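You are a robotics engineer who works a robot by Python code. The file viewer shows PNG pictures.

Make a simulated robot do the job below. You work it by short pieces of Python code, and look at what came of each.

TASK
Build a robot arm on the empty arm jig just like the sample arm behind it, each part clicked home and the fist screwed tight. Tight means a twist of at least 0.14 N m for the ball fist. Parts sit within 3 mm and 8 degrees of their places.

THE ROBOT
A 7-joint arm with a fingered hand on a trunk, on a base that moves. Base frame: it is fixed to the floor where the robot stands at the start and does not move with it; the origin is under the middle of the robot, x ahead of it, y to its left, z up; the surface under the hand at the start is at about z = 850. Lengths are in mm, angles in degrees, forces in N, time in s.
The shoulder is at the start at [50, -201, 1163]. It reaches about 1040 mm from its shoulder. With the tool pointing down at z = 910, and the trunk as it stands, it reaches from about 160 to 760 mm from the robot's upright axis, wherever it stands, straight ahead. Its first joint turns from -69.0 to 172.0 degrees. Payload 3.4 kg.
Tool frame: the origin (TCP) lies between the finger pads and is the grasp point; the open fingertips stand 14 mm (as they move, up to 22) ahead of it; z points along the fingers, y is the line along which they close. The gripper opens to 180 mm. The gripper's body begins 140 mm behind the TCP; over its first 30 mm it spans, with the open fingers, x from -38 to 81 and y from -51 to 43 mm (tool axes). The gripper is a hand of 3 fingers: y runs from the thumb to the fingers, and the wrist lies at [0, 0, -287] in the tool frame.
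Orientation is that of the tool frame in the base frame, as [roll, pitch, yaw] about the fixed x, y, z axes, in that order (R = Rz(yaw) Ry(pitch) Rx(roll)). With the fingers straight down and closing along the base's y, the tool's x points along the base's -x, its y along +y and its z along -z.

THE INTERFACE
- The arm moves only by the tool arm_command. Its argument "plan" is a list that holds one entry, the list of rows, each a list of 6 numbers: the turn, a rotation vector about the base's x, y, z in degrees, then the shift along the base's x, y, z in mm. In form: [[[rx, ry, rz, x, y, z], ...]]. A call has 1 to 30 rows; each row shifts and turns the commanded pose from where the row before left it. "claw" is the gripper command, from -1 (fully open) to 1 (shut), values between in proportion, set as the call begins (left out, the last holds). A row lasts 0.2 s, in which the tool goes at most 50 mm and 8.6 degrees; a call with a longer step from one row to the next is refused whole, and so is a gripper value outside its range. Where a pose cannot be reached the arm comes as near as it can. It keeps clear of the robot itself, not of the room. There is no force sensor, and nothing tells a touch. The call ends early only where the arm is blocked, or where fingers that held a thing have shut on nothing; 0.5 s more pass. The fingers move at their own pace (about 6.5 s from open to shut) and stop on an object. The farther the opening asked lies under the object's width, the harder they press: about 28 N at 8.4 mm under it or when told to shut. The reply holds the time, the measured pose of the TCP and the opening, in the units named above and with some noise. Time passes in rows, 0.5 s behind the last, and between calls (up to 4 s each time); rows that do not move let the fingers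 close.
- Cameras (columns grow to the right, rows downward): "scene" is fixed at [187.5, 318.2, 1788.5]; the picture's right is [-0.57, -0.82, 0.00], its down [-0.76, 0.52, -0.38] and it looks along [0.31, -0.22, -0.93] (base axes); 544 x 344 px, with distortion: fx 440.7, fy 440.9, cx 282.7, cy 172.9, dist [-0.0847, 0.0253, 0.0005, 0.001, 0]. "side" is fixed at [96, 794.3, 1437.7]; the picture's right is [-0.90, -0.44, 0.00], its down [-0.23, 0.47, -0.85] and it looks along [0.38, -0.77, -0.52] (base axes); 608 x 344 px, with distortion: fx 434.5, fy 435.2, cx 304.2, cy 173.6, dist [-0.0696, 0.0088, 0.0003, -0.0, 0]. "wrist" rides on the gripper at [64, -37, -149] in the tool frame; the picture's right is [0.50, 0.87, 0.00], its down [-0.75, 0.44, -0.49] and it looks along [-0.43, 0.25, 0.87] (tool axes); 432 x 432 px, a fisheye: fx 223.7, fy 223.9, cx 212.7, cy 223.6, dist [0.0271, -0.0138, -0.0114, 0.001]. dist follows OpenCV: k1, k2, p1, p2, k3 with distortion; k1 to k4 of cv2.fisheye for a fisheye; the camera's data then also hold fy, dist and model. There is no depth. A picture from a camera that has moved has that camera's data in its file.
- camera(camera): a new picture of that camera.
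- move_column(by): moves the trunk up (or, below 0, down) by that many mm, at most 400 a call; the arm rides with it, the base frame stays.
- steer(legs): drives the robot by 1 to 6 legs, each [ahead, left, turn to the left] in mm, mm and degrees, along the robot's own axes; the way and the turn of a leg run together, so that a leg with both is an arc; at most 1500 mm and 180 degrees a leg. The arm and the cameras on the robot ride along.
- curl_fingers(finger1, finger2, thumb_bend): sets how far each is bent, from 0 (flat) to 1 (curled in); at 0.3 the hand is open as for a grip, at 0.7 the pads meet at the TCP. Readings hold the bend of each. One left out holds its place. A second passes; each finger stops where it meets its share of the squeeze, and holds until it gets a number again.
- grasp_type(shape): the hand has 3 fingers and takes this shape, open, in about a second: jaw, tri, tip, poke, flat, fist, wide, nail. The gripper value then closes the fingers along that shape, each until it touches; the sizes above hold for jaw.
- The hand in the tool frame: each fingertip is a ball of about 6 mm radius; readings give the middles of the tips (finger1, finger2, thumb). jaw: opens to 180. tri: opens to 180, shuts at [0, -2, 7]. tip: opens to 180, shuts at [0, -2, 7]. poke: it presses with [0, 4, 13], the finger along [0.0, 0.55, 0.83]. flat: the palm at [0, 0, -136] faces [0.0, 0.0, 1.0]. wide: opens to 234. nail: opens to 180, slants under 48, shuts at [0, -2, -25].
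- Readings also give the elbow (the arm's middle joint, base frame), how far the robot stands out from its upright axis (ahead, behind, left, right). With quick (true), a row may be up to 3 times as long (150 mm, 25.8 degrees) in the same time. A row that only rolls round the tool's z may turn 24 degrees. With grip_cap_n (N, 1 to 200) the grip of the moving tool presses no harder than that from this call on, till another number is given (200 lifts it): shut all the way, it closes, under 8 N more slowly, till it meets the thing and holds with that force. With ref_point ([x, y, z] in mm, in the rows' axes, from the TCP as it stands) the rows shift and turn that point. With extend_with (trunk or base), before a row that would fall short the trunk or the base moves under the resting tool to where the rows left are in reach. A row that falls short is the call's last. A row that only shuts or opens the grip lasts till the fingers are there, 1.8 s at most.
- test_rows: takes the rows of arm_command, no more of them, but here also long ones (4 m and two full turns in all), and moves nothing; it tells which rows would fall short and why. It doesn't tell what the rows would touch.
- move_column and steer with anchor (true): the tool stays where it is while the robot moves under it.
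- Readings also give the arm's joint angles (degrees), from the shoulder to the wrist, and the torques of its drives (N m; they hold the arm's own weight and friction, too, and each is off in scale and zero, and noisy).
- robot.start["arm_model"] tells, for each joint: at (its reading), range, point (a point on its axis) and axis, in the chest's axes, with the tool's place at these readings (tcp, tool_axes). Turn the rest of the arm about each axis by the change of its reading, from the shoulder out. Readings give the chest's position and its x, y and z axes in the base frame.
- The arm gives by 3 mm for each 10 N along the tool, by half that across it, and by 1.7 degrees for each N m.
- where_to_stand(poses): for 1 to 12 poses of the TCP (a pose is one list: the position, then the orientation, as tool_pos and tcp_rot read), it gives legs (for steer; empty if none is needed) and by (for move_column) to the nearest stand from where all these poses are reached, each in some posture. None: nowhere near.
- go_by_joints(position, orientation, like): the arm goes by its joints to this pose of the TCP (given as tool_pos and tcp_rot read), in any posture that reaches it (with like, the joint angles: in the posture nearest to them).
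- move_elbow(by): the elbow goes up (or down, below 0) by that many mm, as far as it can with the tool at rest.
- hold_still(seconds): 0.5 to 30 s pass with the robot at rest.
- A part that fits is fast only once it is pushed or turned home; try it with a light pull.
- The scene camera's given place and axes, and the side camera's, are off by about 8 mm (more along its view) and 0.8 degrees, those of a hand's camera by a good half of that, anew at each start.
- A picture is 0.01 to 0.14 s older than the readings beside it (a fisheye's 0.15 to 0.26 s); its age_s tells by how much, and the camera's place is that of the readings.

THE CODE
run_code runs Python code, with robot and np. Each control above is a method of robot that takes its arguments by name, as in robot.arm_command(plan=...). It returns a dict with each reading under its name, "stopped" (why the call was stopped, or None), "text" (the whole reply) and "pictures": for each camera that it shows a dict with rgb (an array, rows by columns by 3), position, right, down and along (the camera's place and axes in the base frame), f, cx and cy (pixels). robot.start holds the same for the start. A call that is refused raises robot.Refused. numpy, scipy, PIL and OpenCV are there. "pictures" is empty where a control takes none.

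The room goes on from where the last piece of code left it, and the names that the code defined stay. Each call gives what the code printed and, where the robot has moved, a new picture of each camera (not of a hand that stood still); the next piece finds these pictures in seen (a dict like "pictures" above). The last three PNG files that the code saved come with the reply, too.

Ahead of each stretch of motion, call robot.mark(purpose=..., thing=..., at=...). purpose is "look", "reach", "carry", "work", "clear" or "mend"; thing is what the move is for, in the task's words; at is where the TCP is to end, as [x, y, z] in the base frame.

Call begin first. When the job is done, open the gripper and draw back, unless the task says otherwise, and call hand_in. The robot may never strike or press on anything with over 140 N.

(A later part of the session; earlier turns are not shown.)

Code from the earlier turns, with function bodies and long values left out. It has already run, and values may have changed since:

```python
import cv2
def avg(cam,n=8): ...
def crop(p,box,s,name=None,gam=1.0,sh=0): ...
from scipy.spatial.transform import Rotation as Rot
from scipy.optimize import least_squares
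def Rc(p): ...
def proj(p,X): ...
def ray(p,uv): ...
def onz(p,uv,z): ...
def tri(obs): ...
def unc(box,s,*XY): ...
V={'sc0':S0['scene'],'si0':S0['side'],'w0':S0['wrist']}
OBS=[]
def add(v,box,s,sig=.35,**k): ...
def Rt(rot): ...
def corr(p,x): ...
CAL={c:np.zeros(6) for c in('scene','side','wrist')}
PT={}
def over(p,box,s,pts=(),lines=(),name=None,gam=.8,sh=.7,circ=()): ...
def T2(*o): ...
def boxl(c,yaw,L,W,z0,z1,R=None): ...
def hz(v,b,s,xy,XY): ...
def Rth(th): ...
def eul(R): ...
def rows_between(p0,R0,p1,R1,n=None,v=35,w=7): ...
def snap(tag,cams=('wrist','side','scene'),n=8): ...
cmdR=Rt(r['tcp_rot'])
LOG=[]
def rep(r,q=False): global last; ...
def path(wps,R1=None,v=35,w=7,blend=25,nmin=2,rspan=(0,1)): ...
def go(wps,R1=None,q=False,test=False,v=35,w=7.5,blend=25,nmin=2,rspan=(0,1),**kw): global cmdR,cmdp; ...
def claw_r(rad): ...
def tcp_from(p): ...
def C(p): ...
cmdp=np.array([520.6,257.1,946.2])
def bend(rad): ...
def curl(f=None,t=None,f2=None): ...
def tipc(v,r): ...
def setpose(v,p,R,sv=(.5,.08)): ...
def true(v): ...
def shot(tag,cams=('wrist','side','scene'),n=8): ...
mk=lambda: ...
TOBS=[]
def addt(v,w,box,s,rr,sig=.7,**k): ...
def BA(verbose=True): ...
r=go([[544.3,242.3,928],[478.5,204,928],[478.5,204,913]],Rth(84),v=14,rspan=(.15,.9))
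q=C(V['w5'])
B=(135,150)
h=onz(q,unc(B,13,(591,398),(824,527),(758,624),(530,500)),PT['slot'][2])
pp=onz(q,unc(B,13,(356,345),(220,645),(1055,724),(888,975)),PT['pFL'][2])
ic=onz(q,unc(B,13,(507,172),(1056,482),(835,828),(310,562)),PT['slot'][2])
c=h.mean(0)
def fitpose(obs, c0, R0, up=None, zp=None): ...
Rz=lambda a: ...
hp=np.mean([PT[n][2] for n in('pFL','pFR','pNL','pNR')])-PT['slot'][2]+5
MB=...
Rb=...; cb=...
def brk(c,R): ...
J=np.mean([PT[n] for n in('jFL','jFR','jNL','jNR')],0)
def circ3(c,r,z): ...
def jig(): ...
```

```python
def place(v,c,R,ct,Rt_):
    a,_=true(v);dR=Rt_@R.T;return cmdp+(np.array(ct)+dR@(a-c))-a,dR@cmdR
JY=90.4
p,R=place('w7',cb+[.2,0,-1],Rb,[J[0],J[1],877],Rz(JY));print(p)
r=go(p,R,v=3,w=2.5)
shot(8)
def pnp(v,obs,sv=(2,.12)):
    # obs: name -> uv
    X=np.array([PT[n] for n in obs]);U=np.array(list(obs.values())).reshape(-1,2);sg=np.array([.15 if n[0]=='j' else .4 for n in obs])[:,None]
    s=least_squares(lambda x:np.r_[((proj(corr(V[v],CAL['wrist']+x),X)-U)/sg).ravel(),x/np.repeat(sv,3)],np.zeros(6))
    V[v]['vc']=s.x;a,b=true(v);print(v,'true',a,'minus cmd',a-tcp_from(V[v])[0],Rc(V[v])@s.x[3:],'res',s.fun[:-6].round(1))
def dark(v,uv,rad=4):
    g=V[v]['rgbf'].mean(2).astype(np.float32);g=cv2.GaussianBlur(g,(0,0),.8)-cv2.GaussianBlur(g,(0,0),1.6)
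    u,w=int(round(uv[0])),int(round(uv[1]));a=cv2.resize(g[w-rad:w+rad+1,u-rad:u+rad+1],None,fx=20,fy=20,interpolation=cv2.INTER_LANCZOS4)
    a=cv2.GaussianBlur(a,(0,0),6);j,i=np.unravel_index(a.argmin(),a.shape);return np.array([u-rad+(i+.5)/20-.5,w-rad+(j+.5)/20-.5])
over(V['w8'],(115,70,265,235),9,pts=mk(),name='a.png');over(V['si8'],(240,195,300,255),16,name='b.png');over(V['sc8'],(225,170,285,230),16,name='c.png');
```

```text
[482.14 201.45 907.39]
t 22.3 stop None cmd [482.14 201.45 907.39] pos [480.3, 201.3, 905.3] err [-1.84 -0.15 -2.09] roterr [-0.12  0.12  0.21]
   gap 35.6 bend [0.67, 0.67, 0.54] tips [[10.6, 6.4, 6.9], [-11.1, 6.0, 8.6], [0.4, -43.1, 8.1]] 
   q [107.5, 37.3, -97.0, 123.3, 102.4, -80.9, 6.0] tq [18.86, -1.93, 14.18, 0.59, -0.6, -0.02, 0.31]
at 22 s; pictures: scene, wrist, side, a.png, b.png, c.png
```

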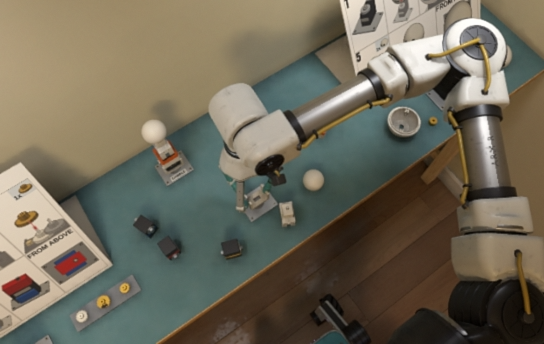

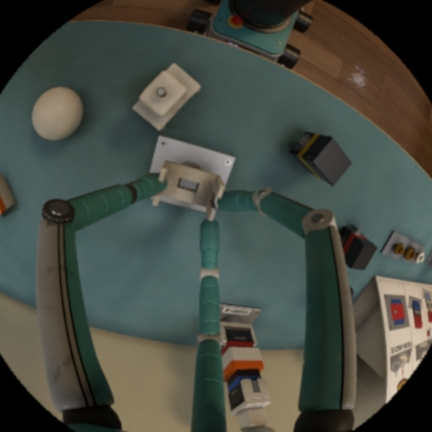

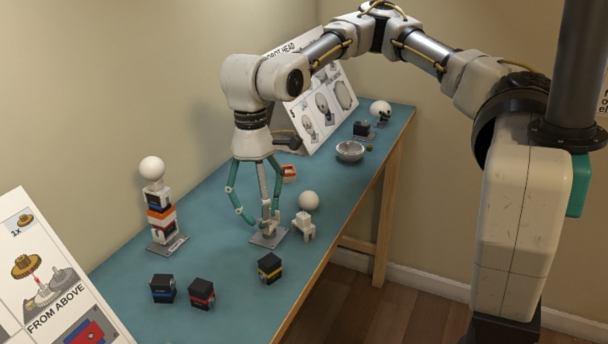

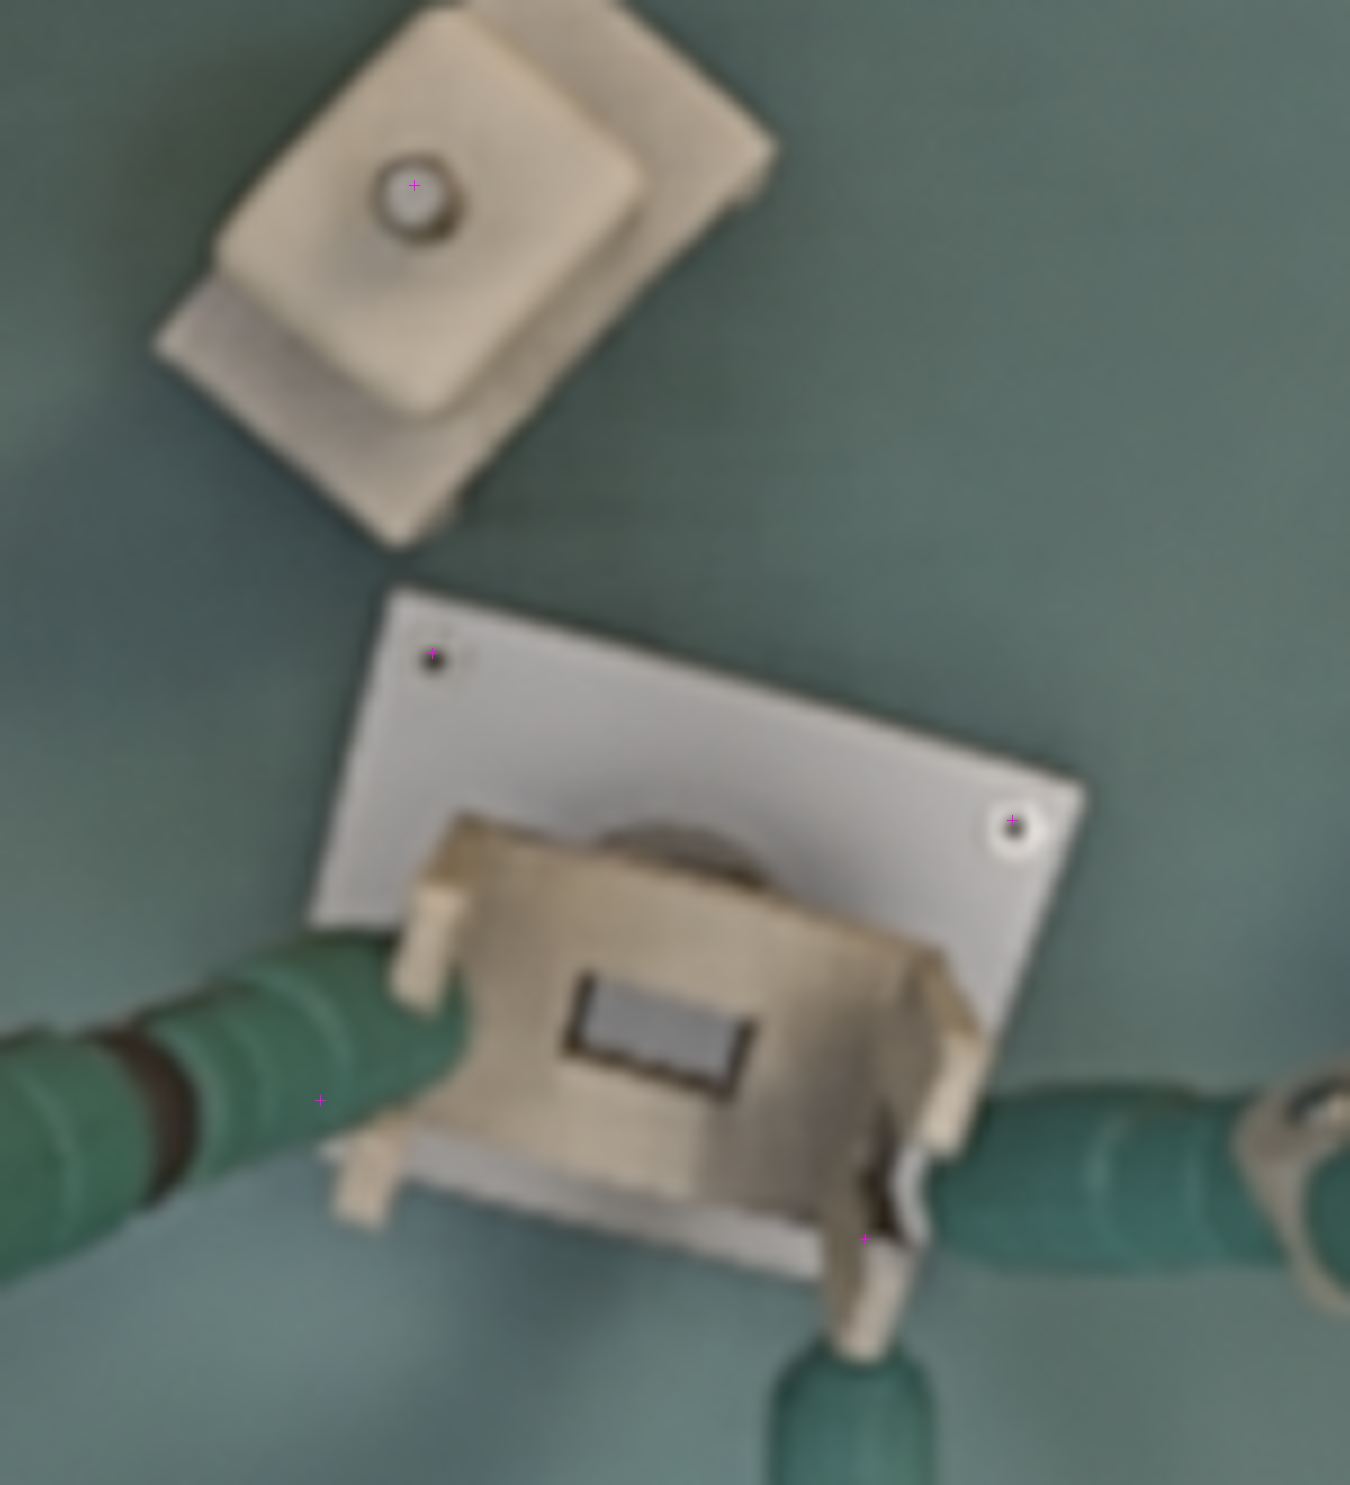

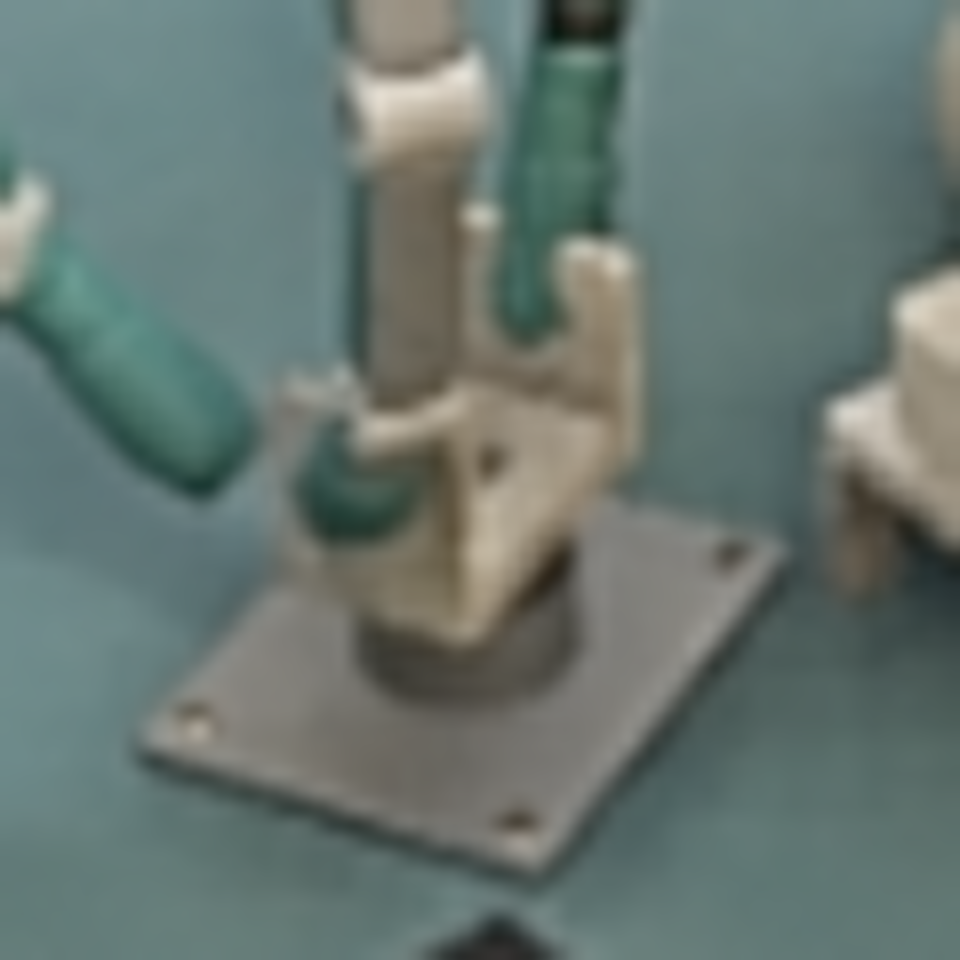

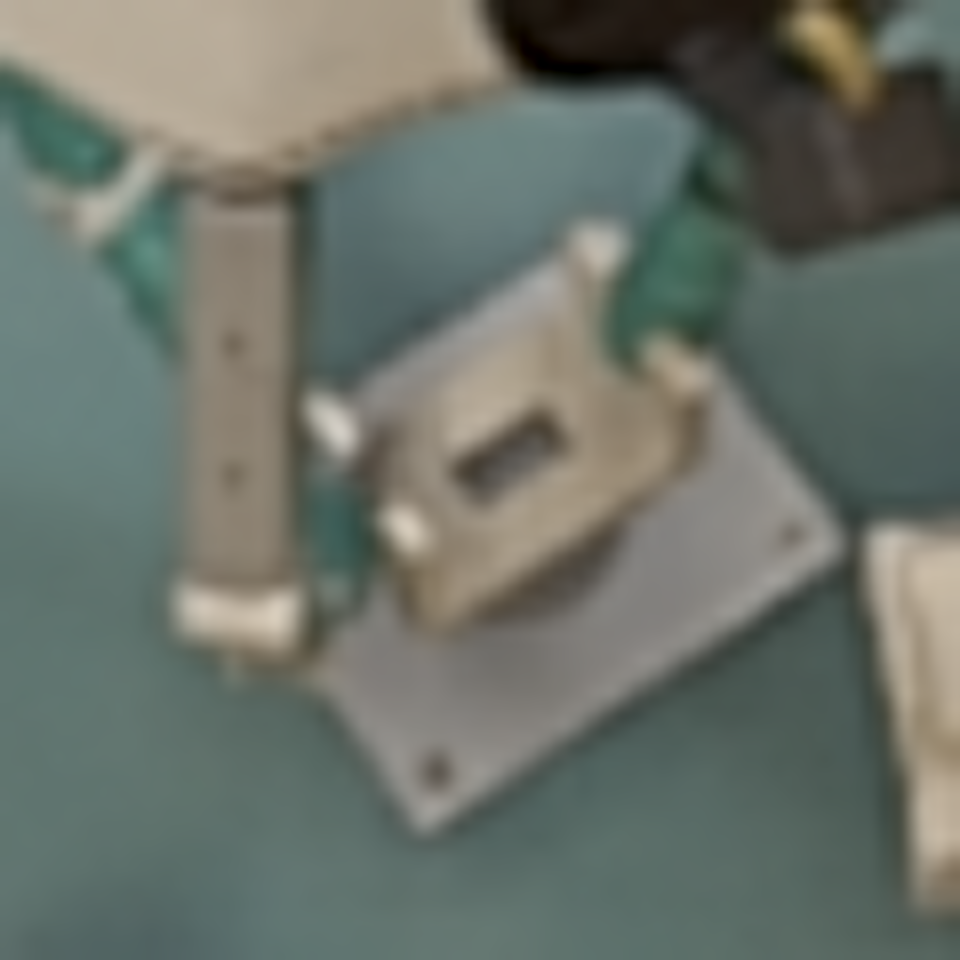

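```python
B=(115,70)
pnp('w8',dict(jNR=unc(B,9,(432,659)),jNL=unc(B,9,(1014,827)),stud=unc(B,9,(412,195))))
cb,Rb=fitpose([('w8',MB,unc(B,9,(583,968),(760,1017),(733,1104),(559,1052),(428,945),(368,1178),(952,1096),(870,1305)),.3),('sc8',MB[4:],unc((225,170),16,(675,365),(598,248),(404,528),(333,422)),.4),('si8',MB[[4]],unc((240,195),16,(598,255)),.4)],[473,183,877],Rz(90))
over(V['w8'],(135,140,245,235),12,lines=brk(cb,Rb)[6:12]+jig()[1:2],name='a.png');over(V['si8'],(240,195,300,255),16,name='b.png',lines=brk(cb,Rb));
```

```text
w8 true [481.57 201.22 906.64] minus cmd [-0.57 -0.22 -0.75] [-0.01 -0.03 -0.01] res [ 0.2  0.4 -0.3 -0.1  0.2 -0.7]
pos [473.04 182.19 875.56] yaw 89.98 lean(top toward x,y) [-0.01 -0.42] sd [0.24 0.16 0.59 0.4  0.43 0.32] 
 res [ 0.   0.9 -0.5  1.3 -0.1 -1.6  0.1 -0.3 -0.4  1.1  0.4 -2.6 -0.6  0.5  1.4  0.3  0.4 -0.   0.3  1.2  1.2  0.8  0.4  0.  -0.1 -0.8]
at 22 s; pictures: a.png, b.png
```

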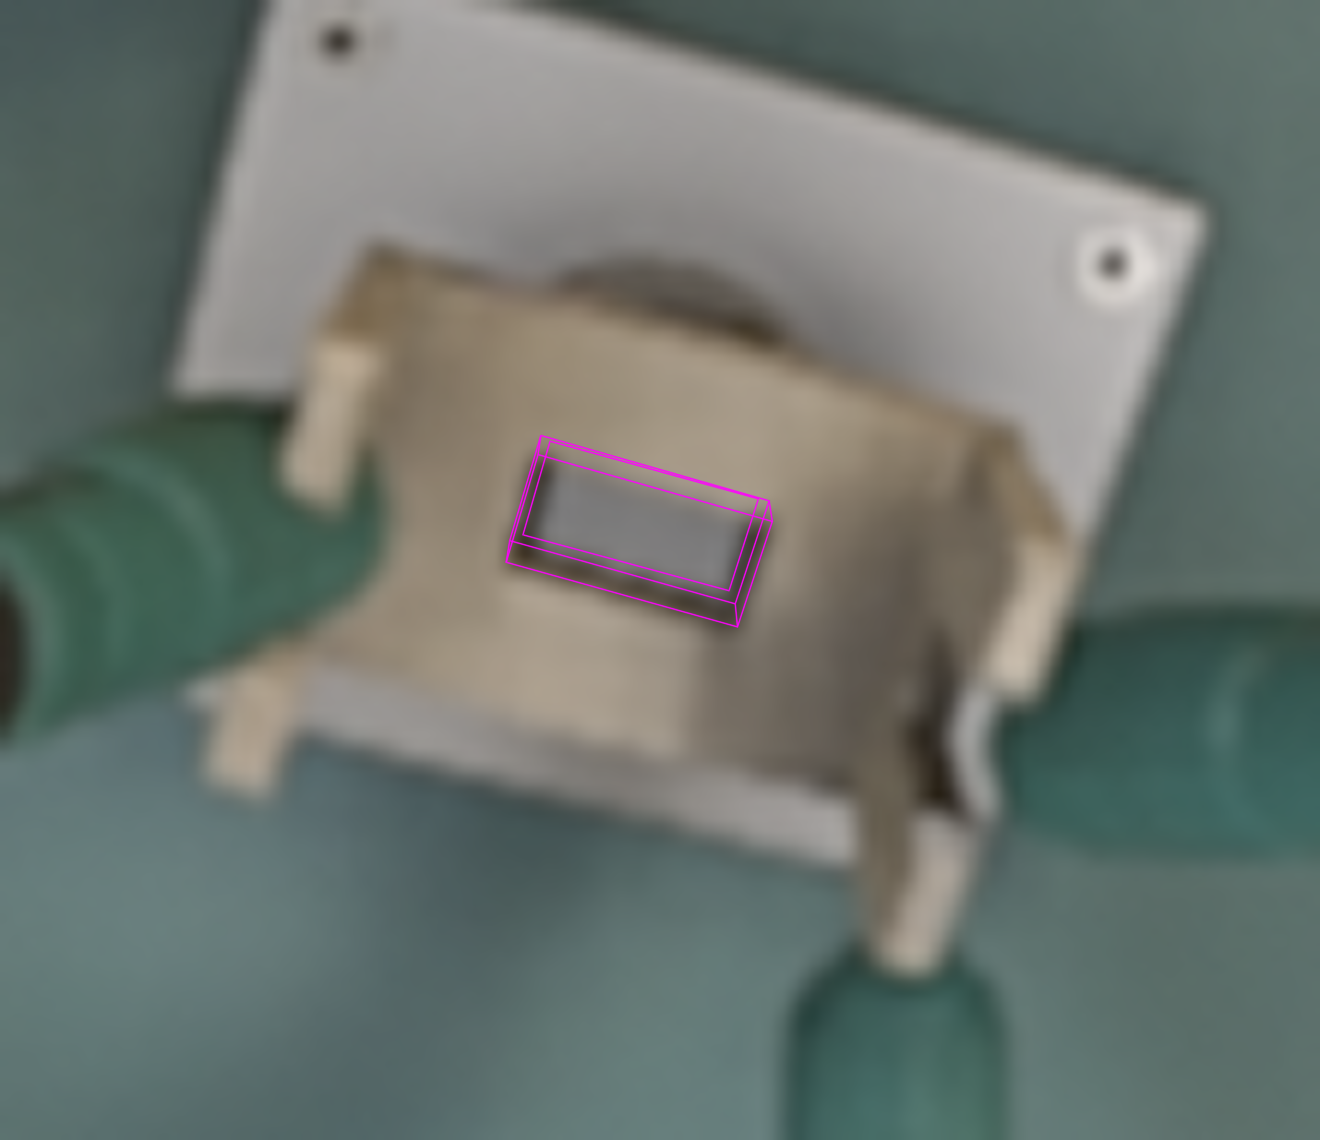

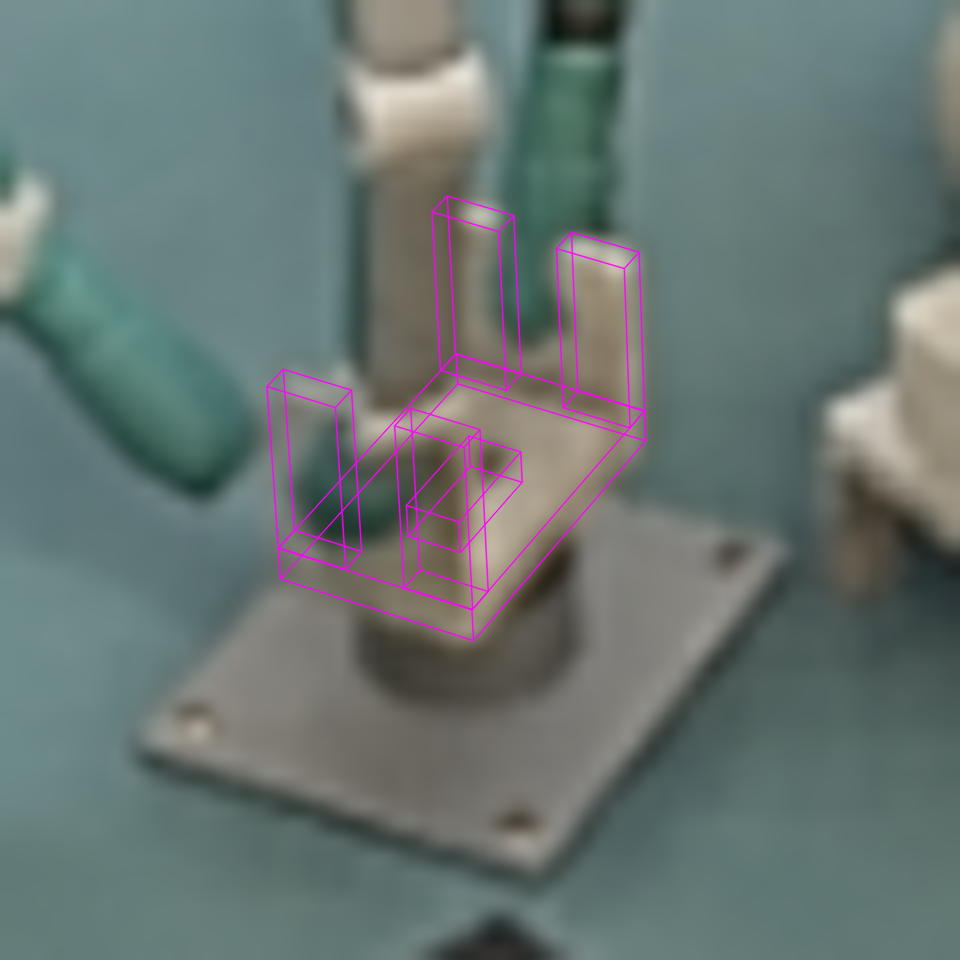

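```python
AM=robot.start['arm_model']
def fk(rd):
    pts=np.array(AM['point']+[AM['tcp']],float);ax=np.array(AM['axis'],float);dq=np.array(rd['joint angles'])-AM['at']
    for i in range(7):
        R=Rot.from_rotvec(ax[i]*dq[i],degrees=True).as_matrix()
        pts[i+1:]=(pts[i+1:]-pts[i])@R.T+pts[i];ax[i+1:]=ax[i+1:]@R.T
    Cx=np.array(rd['chest axes']);return pts@Cx,ax@Cx
def force(rd,ref,off=(0,0,0)):
    pts,ax=fk(rd);Jv=np.cross(ax,(pts[7]+off-pts[:7])/1000);dt=np.array(rd['joint torques'])-ref['joint torques'];sg=np.array([.5,.5,.35,.35,.1,.1,.05])
    F=np.linalg.lstsq(Jv[:6]/sg[:6,None],-dt[:6]/sg[:6],rcond=None)[0];print('   force on hand',F,'dq7 torque %.2f'%dt[6],'fk shift',pts[7]-fk(ref)[0][7]);return F
force(LOG[2][2],LOG[3][2])
ref=r
robot.mark(purpose='work',thing='press the bracket home on the jig',at=[482.4,201.6,897])
r=go(cmdp+[.25,.15,-10.5],Rz(.4)@cmdR,v=1.8);force(r,ref)
shot(9)
seat=np.array([J[0],J[1],868.7])
over(V['w9'],(115,70,265,235),9,pts=mk(),name='a.png');over(V['si9'],(240,195,300,255),16,name='b.png',lines=brk(seat,Rz(JY)));over(V['sc9'],(225,170,285,230),16,name='c.png');
```

```text
force on hand [  2.95 -10.57  33.17] dq7 torque -0.01 fk shift [  6.75   0.83 -10.31]
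t 24.2 stop None cmd [482.39 201.6  896.89] pos [479.0, 201.3, 899.8] err [-3.39 -0.3   2.91] roterr [-0.33  0.06  0.23]
   gap 35.8 bend [0.67, 0.67, 0.53] tips [[10.6, 6.4, 6.9], [-11.1, 6.0, 8.6], [-0.3, -43.2, 6.2]] 
   q [106.8, 37.1, -97.4, 123.4, 101.4, -80.7, 5.7] tq [15.97, -2.56, 12.1, 1.08, -0.47, 0.54, 0.31]
   force on hand [-0.75 -2.35  7.28] dq7 torque 0.00 fk shift [-0.02  0.22 -7.05]
at 24 s; pictures: scene, wrist, side, a.png, b.png, c.png
```

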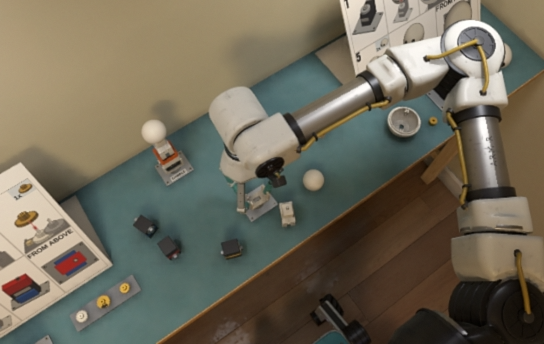

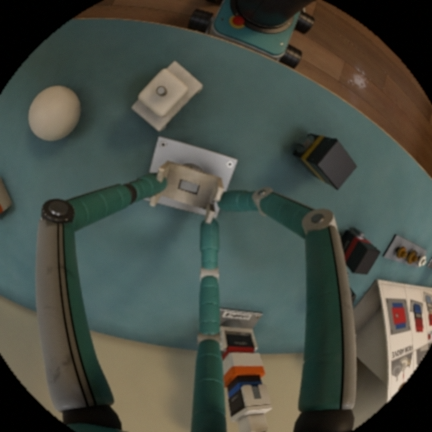

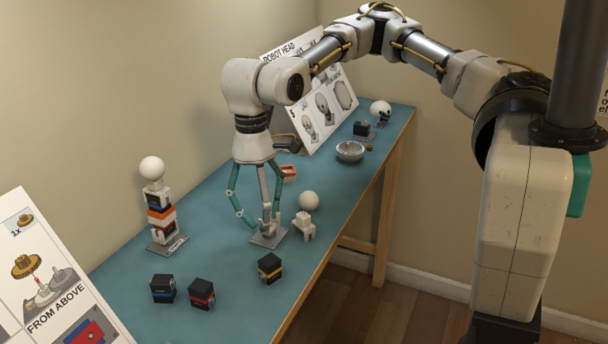

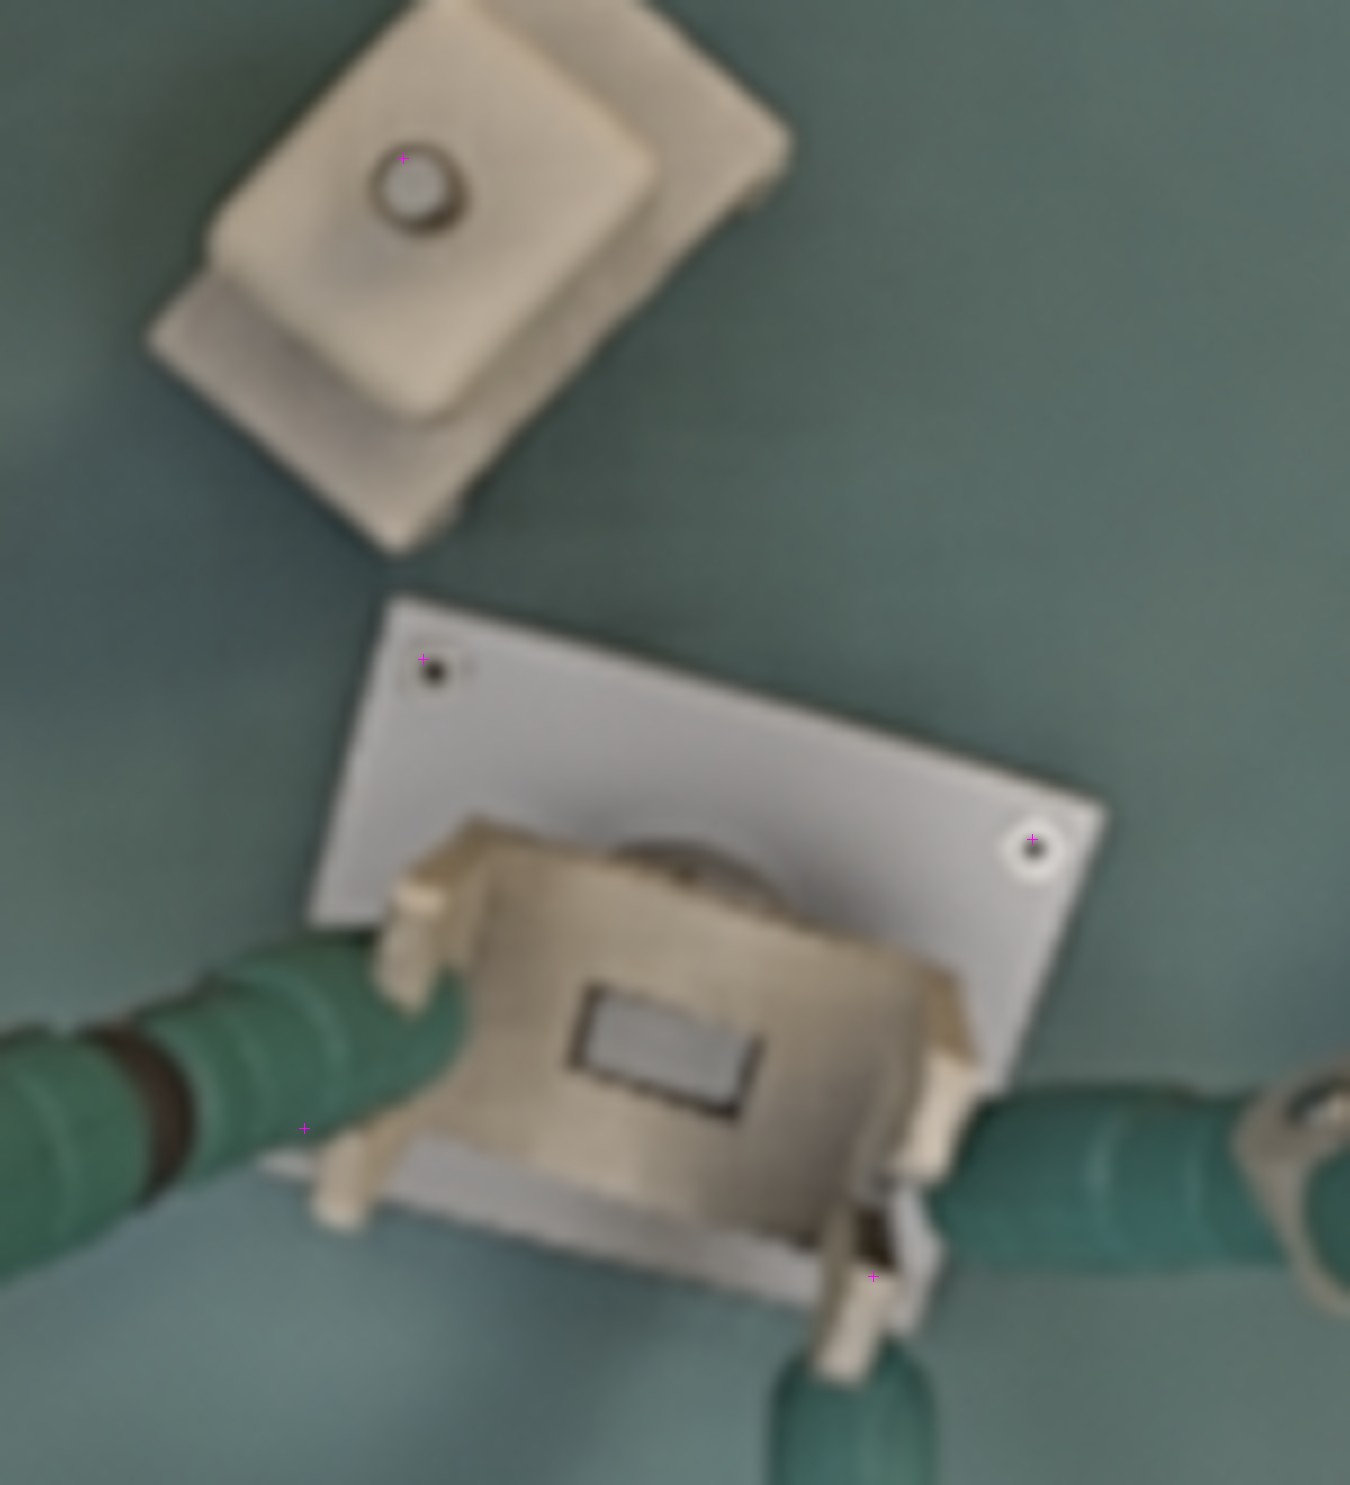

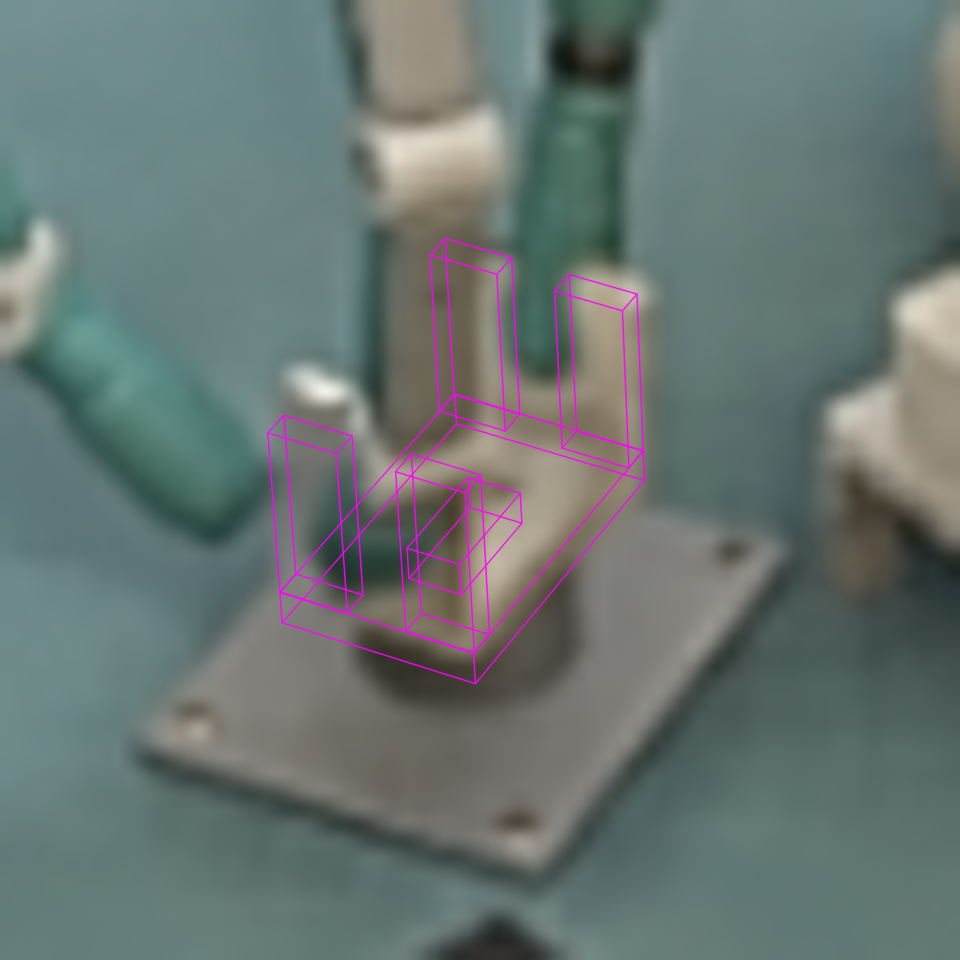

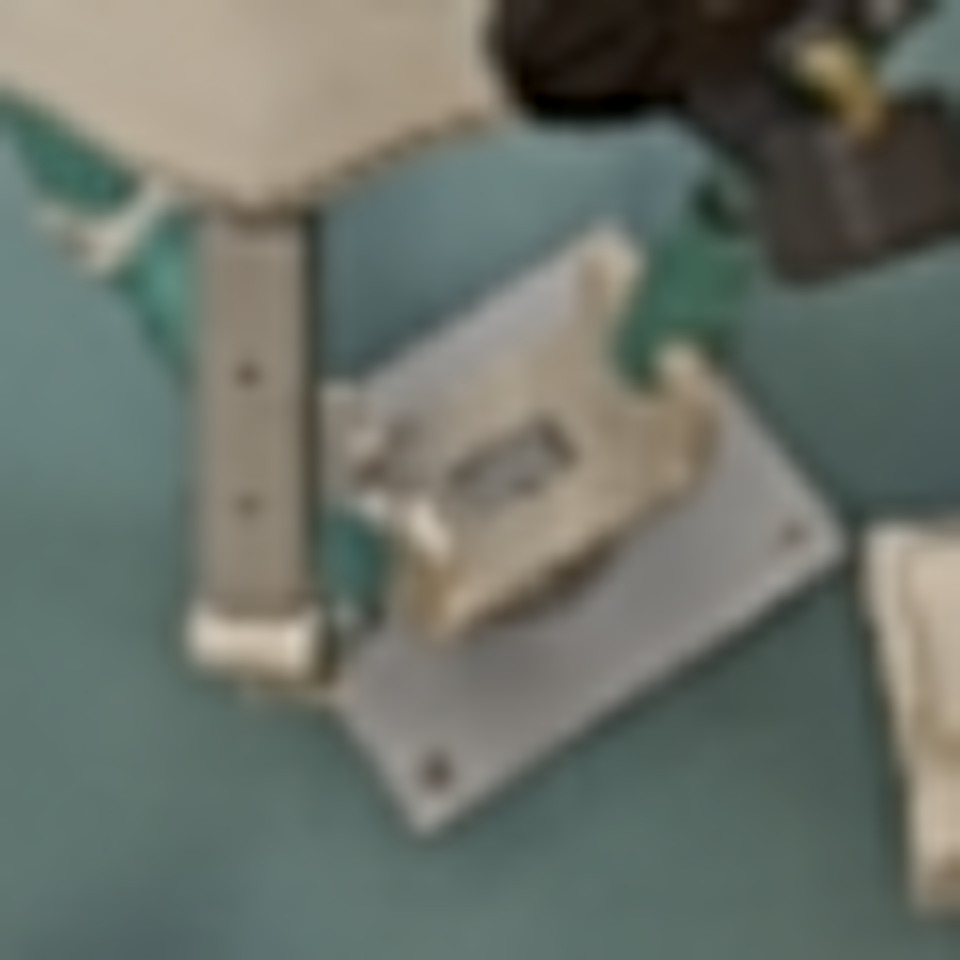

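```python
pnp('w9',dict(jNR=unc(B,9,(433,671)),jNL=unc(B,9,(1034,848)),stud=unc(B,9,(412,186))),(4,.25))
cb,Rb=fitpose([('w9',MB,unc(B,9,(592,980),(768,1038),(739,1125),(565,1065),(413,945),(348,1180),(934,1118),(853,1325)),.3),('si9',MB[[4,7]],unc((240,195),16,(612,283),(318,385)),.4)],[473,183,877],Rz(90))
r=curl(9,38,11);force(r,ref)
shot(10)
over(V['w10'],(115,70,265,235),9,pts=mk(),name='a.png');over(V['si10'],(240,195,300,255),16,name='b.png',lines=brk(seat,Rz(JY)));
```

```text
w9 true [481.23 200.58 899.14] minus cmd [-1.16 -1.01  2.26] [-0.11 -0.12 -0.1 ] res [-0.2  0.2 -0.1  0.   0.5 -0.4]
pos [473.4  182.73 870.71] yaw 89.64 lean(top toward x,y) [-0.46 -5.68] sd [0.24 0.16 0.56 0.42 0.42 0.35] 
 res [-0.5  1.2 -0.3  0.9  0.2 -1.7  0.2 -0.3 -1.8  0.4 -0.  -3.8  0.8 -0.3  0.9  2.  -0.8  0.2  0.1  1.7]
t 25.6 stop None cmd [482.39 201.6  896.89] pos [478.8, 197.9, 898.5] err [-3.59 -3.7   1.61] roterr [-1.02  0.19  0.09]
   gap 32.2 bend [0.68, 0.67, 0.55] tips [[10.0, 6.0, 6.5], [-11.1, 6.0, 8.6], [-0.4, -39.2, 7.1]] 
   q [106.9, 36.6, -97.5, 123.1, 101.5, -81.3, 5.8] tq [16.59, -3.71, 13.32, 1.22, -0.66, 1.95, 0.36]
   force on hand [-1.65 -7.    7.21] dq7 torque 0.05 fk shift [ 0.18 -0.06 -7.12]
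at 26 s; pictures: scene, wrist, side, a.png, b.png
```

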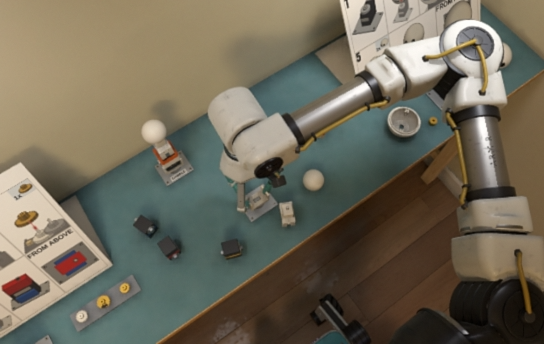

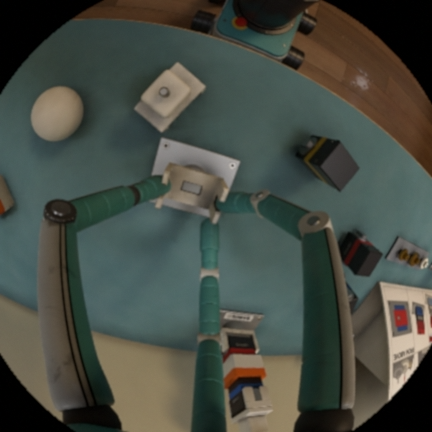

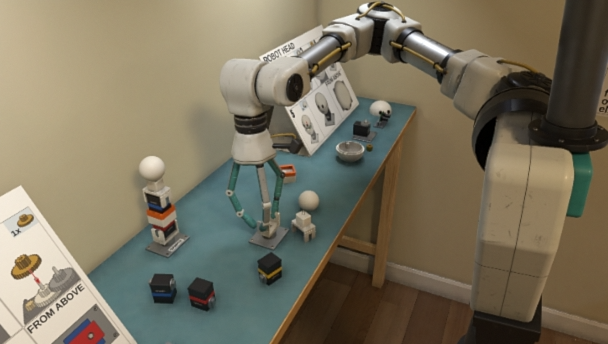

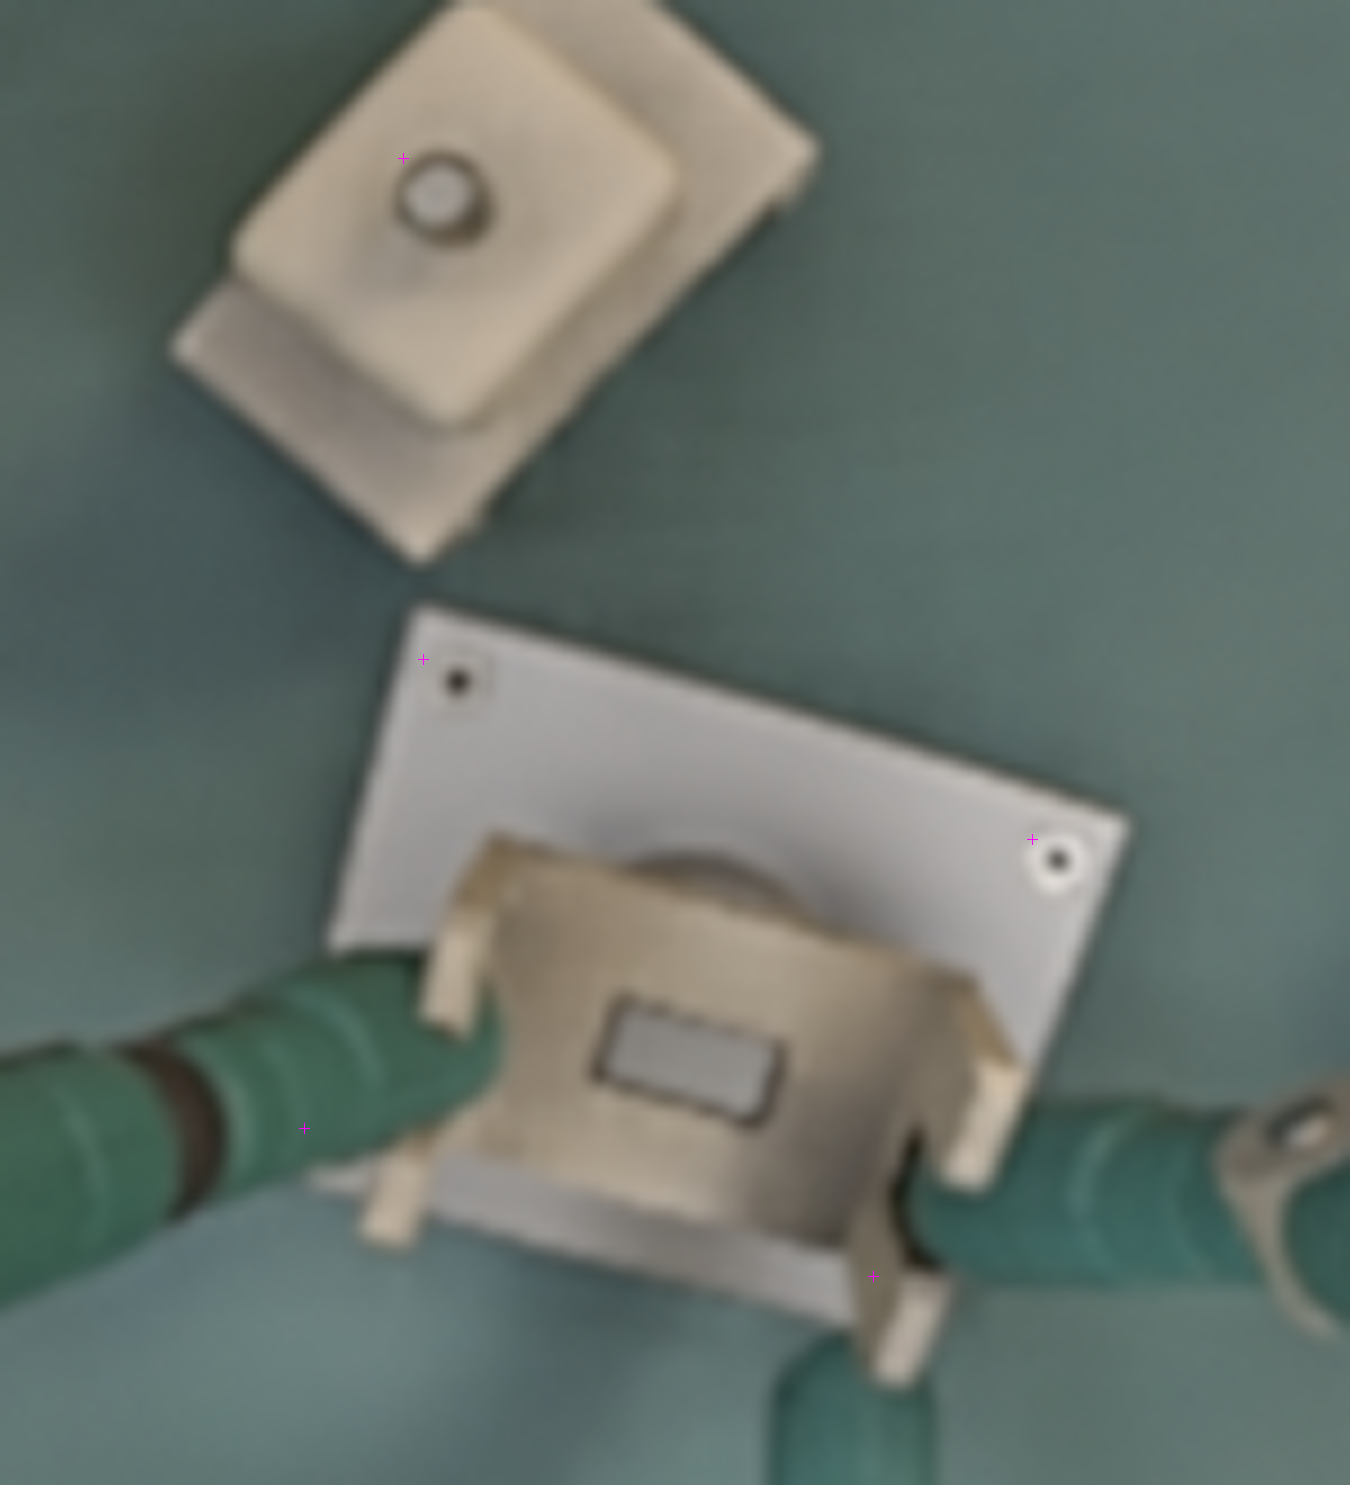

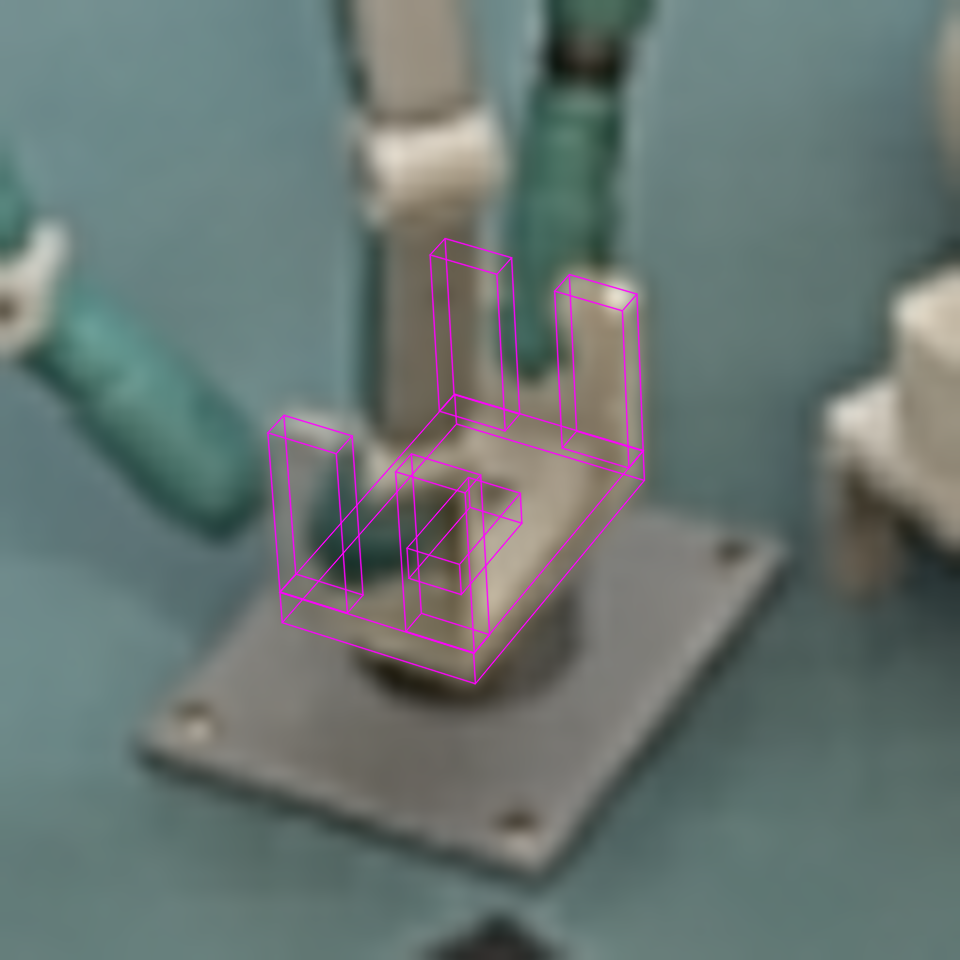

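```python
pnp('w10',dict(jNR=unc(B,9,(458,681)),jNL=unc(B,9,(1057,860)),stud=unc(B,9,(437,195))),(4,.5))
cb,Rb=fitpose([('w10',MB,unc(B,9,(617,993),(790,1042),(761,1133),(588,1080),(456,975),(396,1203),(981,1127),(905,1332)),.3)],[473,183,877],Rz(90))
r=go(cmdp+[0,0,-5.5],v=1.8);force(r,ref)
shot(11)
over(V['w11'],(115,70,265,235),9,pts=mk(),name='a.png');over(V['si11'],(240,195,300,255),16,name='b.png',lines=brk(seat,Rz(JY)));
```

```text
w10 true [480.98 198.58 898.67] minus cmd [-1.41 -3.02  1.78] [-0.8  -0.07 -0.12] res [-0.6  0.1  0.2 -0.2  0.7  0.2]
pos [473.64 182.36 869.6 ] yaw 90.65 lean(top toward x,y) [-0.2 -0.6] sd [0.3  0.19 0.7  0.42 0.46 0.31] 
 res [-1.6  1.3 -0.3  1.8  0.8 -2.5  0.3 -0.9 -0.4  0.5  0.5 -1.2  0.4 -0.5 -0.   1.1]
t 27.0 stop None cmd [482.39 201.6  891.39] pos [479.0, 198.4, 898.5] err [-3.39 -3.2   7.11] roterr [-1.27 -0.07  0.21]
   gap 32.8 bend [0.68, 0.67, 0.55] tips [[9.5, 5.8, 7.7], [-11.1, 6.0, 8.6], [0.1, -40.9, 7.4]] 
   q [106.8, 36.5, -97.6, 122.8, 101.4, -81.5, 5.8] tq [12.14, -3.29, 9.06, 0.97, -0.47, 1.48, 0.27]
   force on hand [-2.76 -5.75 18.06] dq7 torque -0.04 fk shift [ 2.04 -1.51 -7.66]
at 27 s; pictures: scene, wrist, side, a.png, b.png
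```

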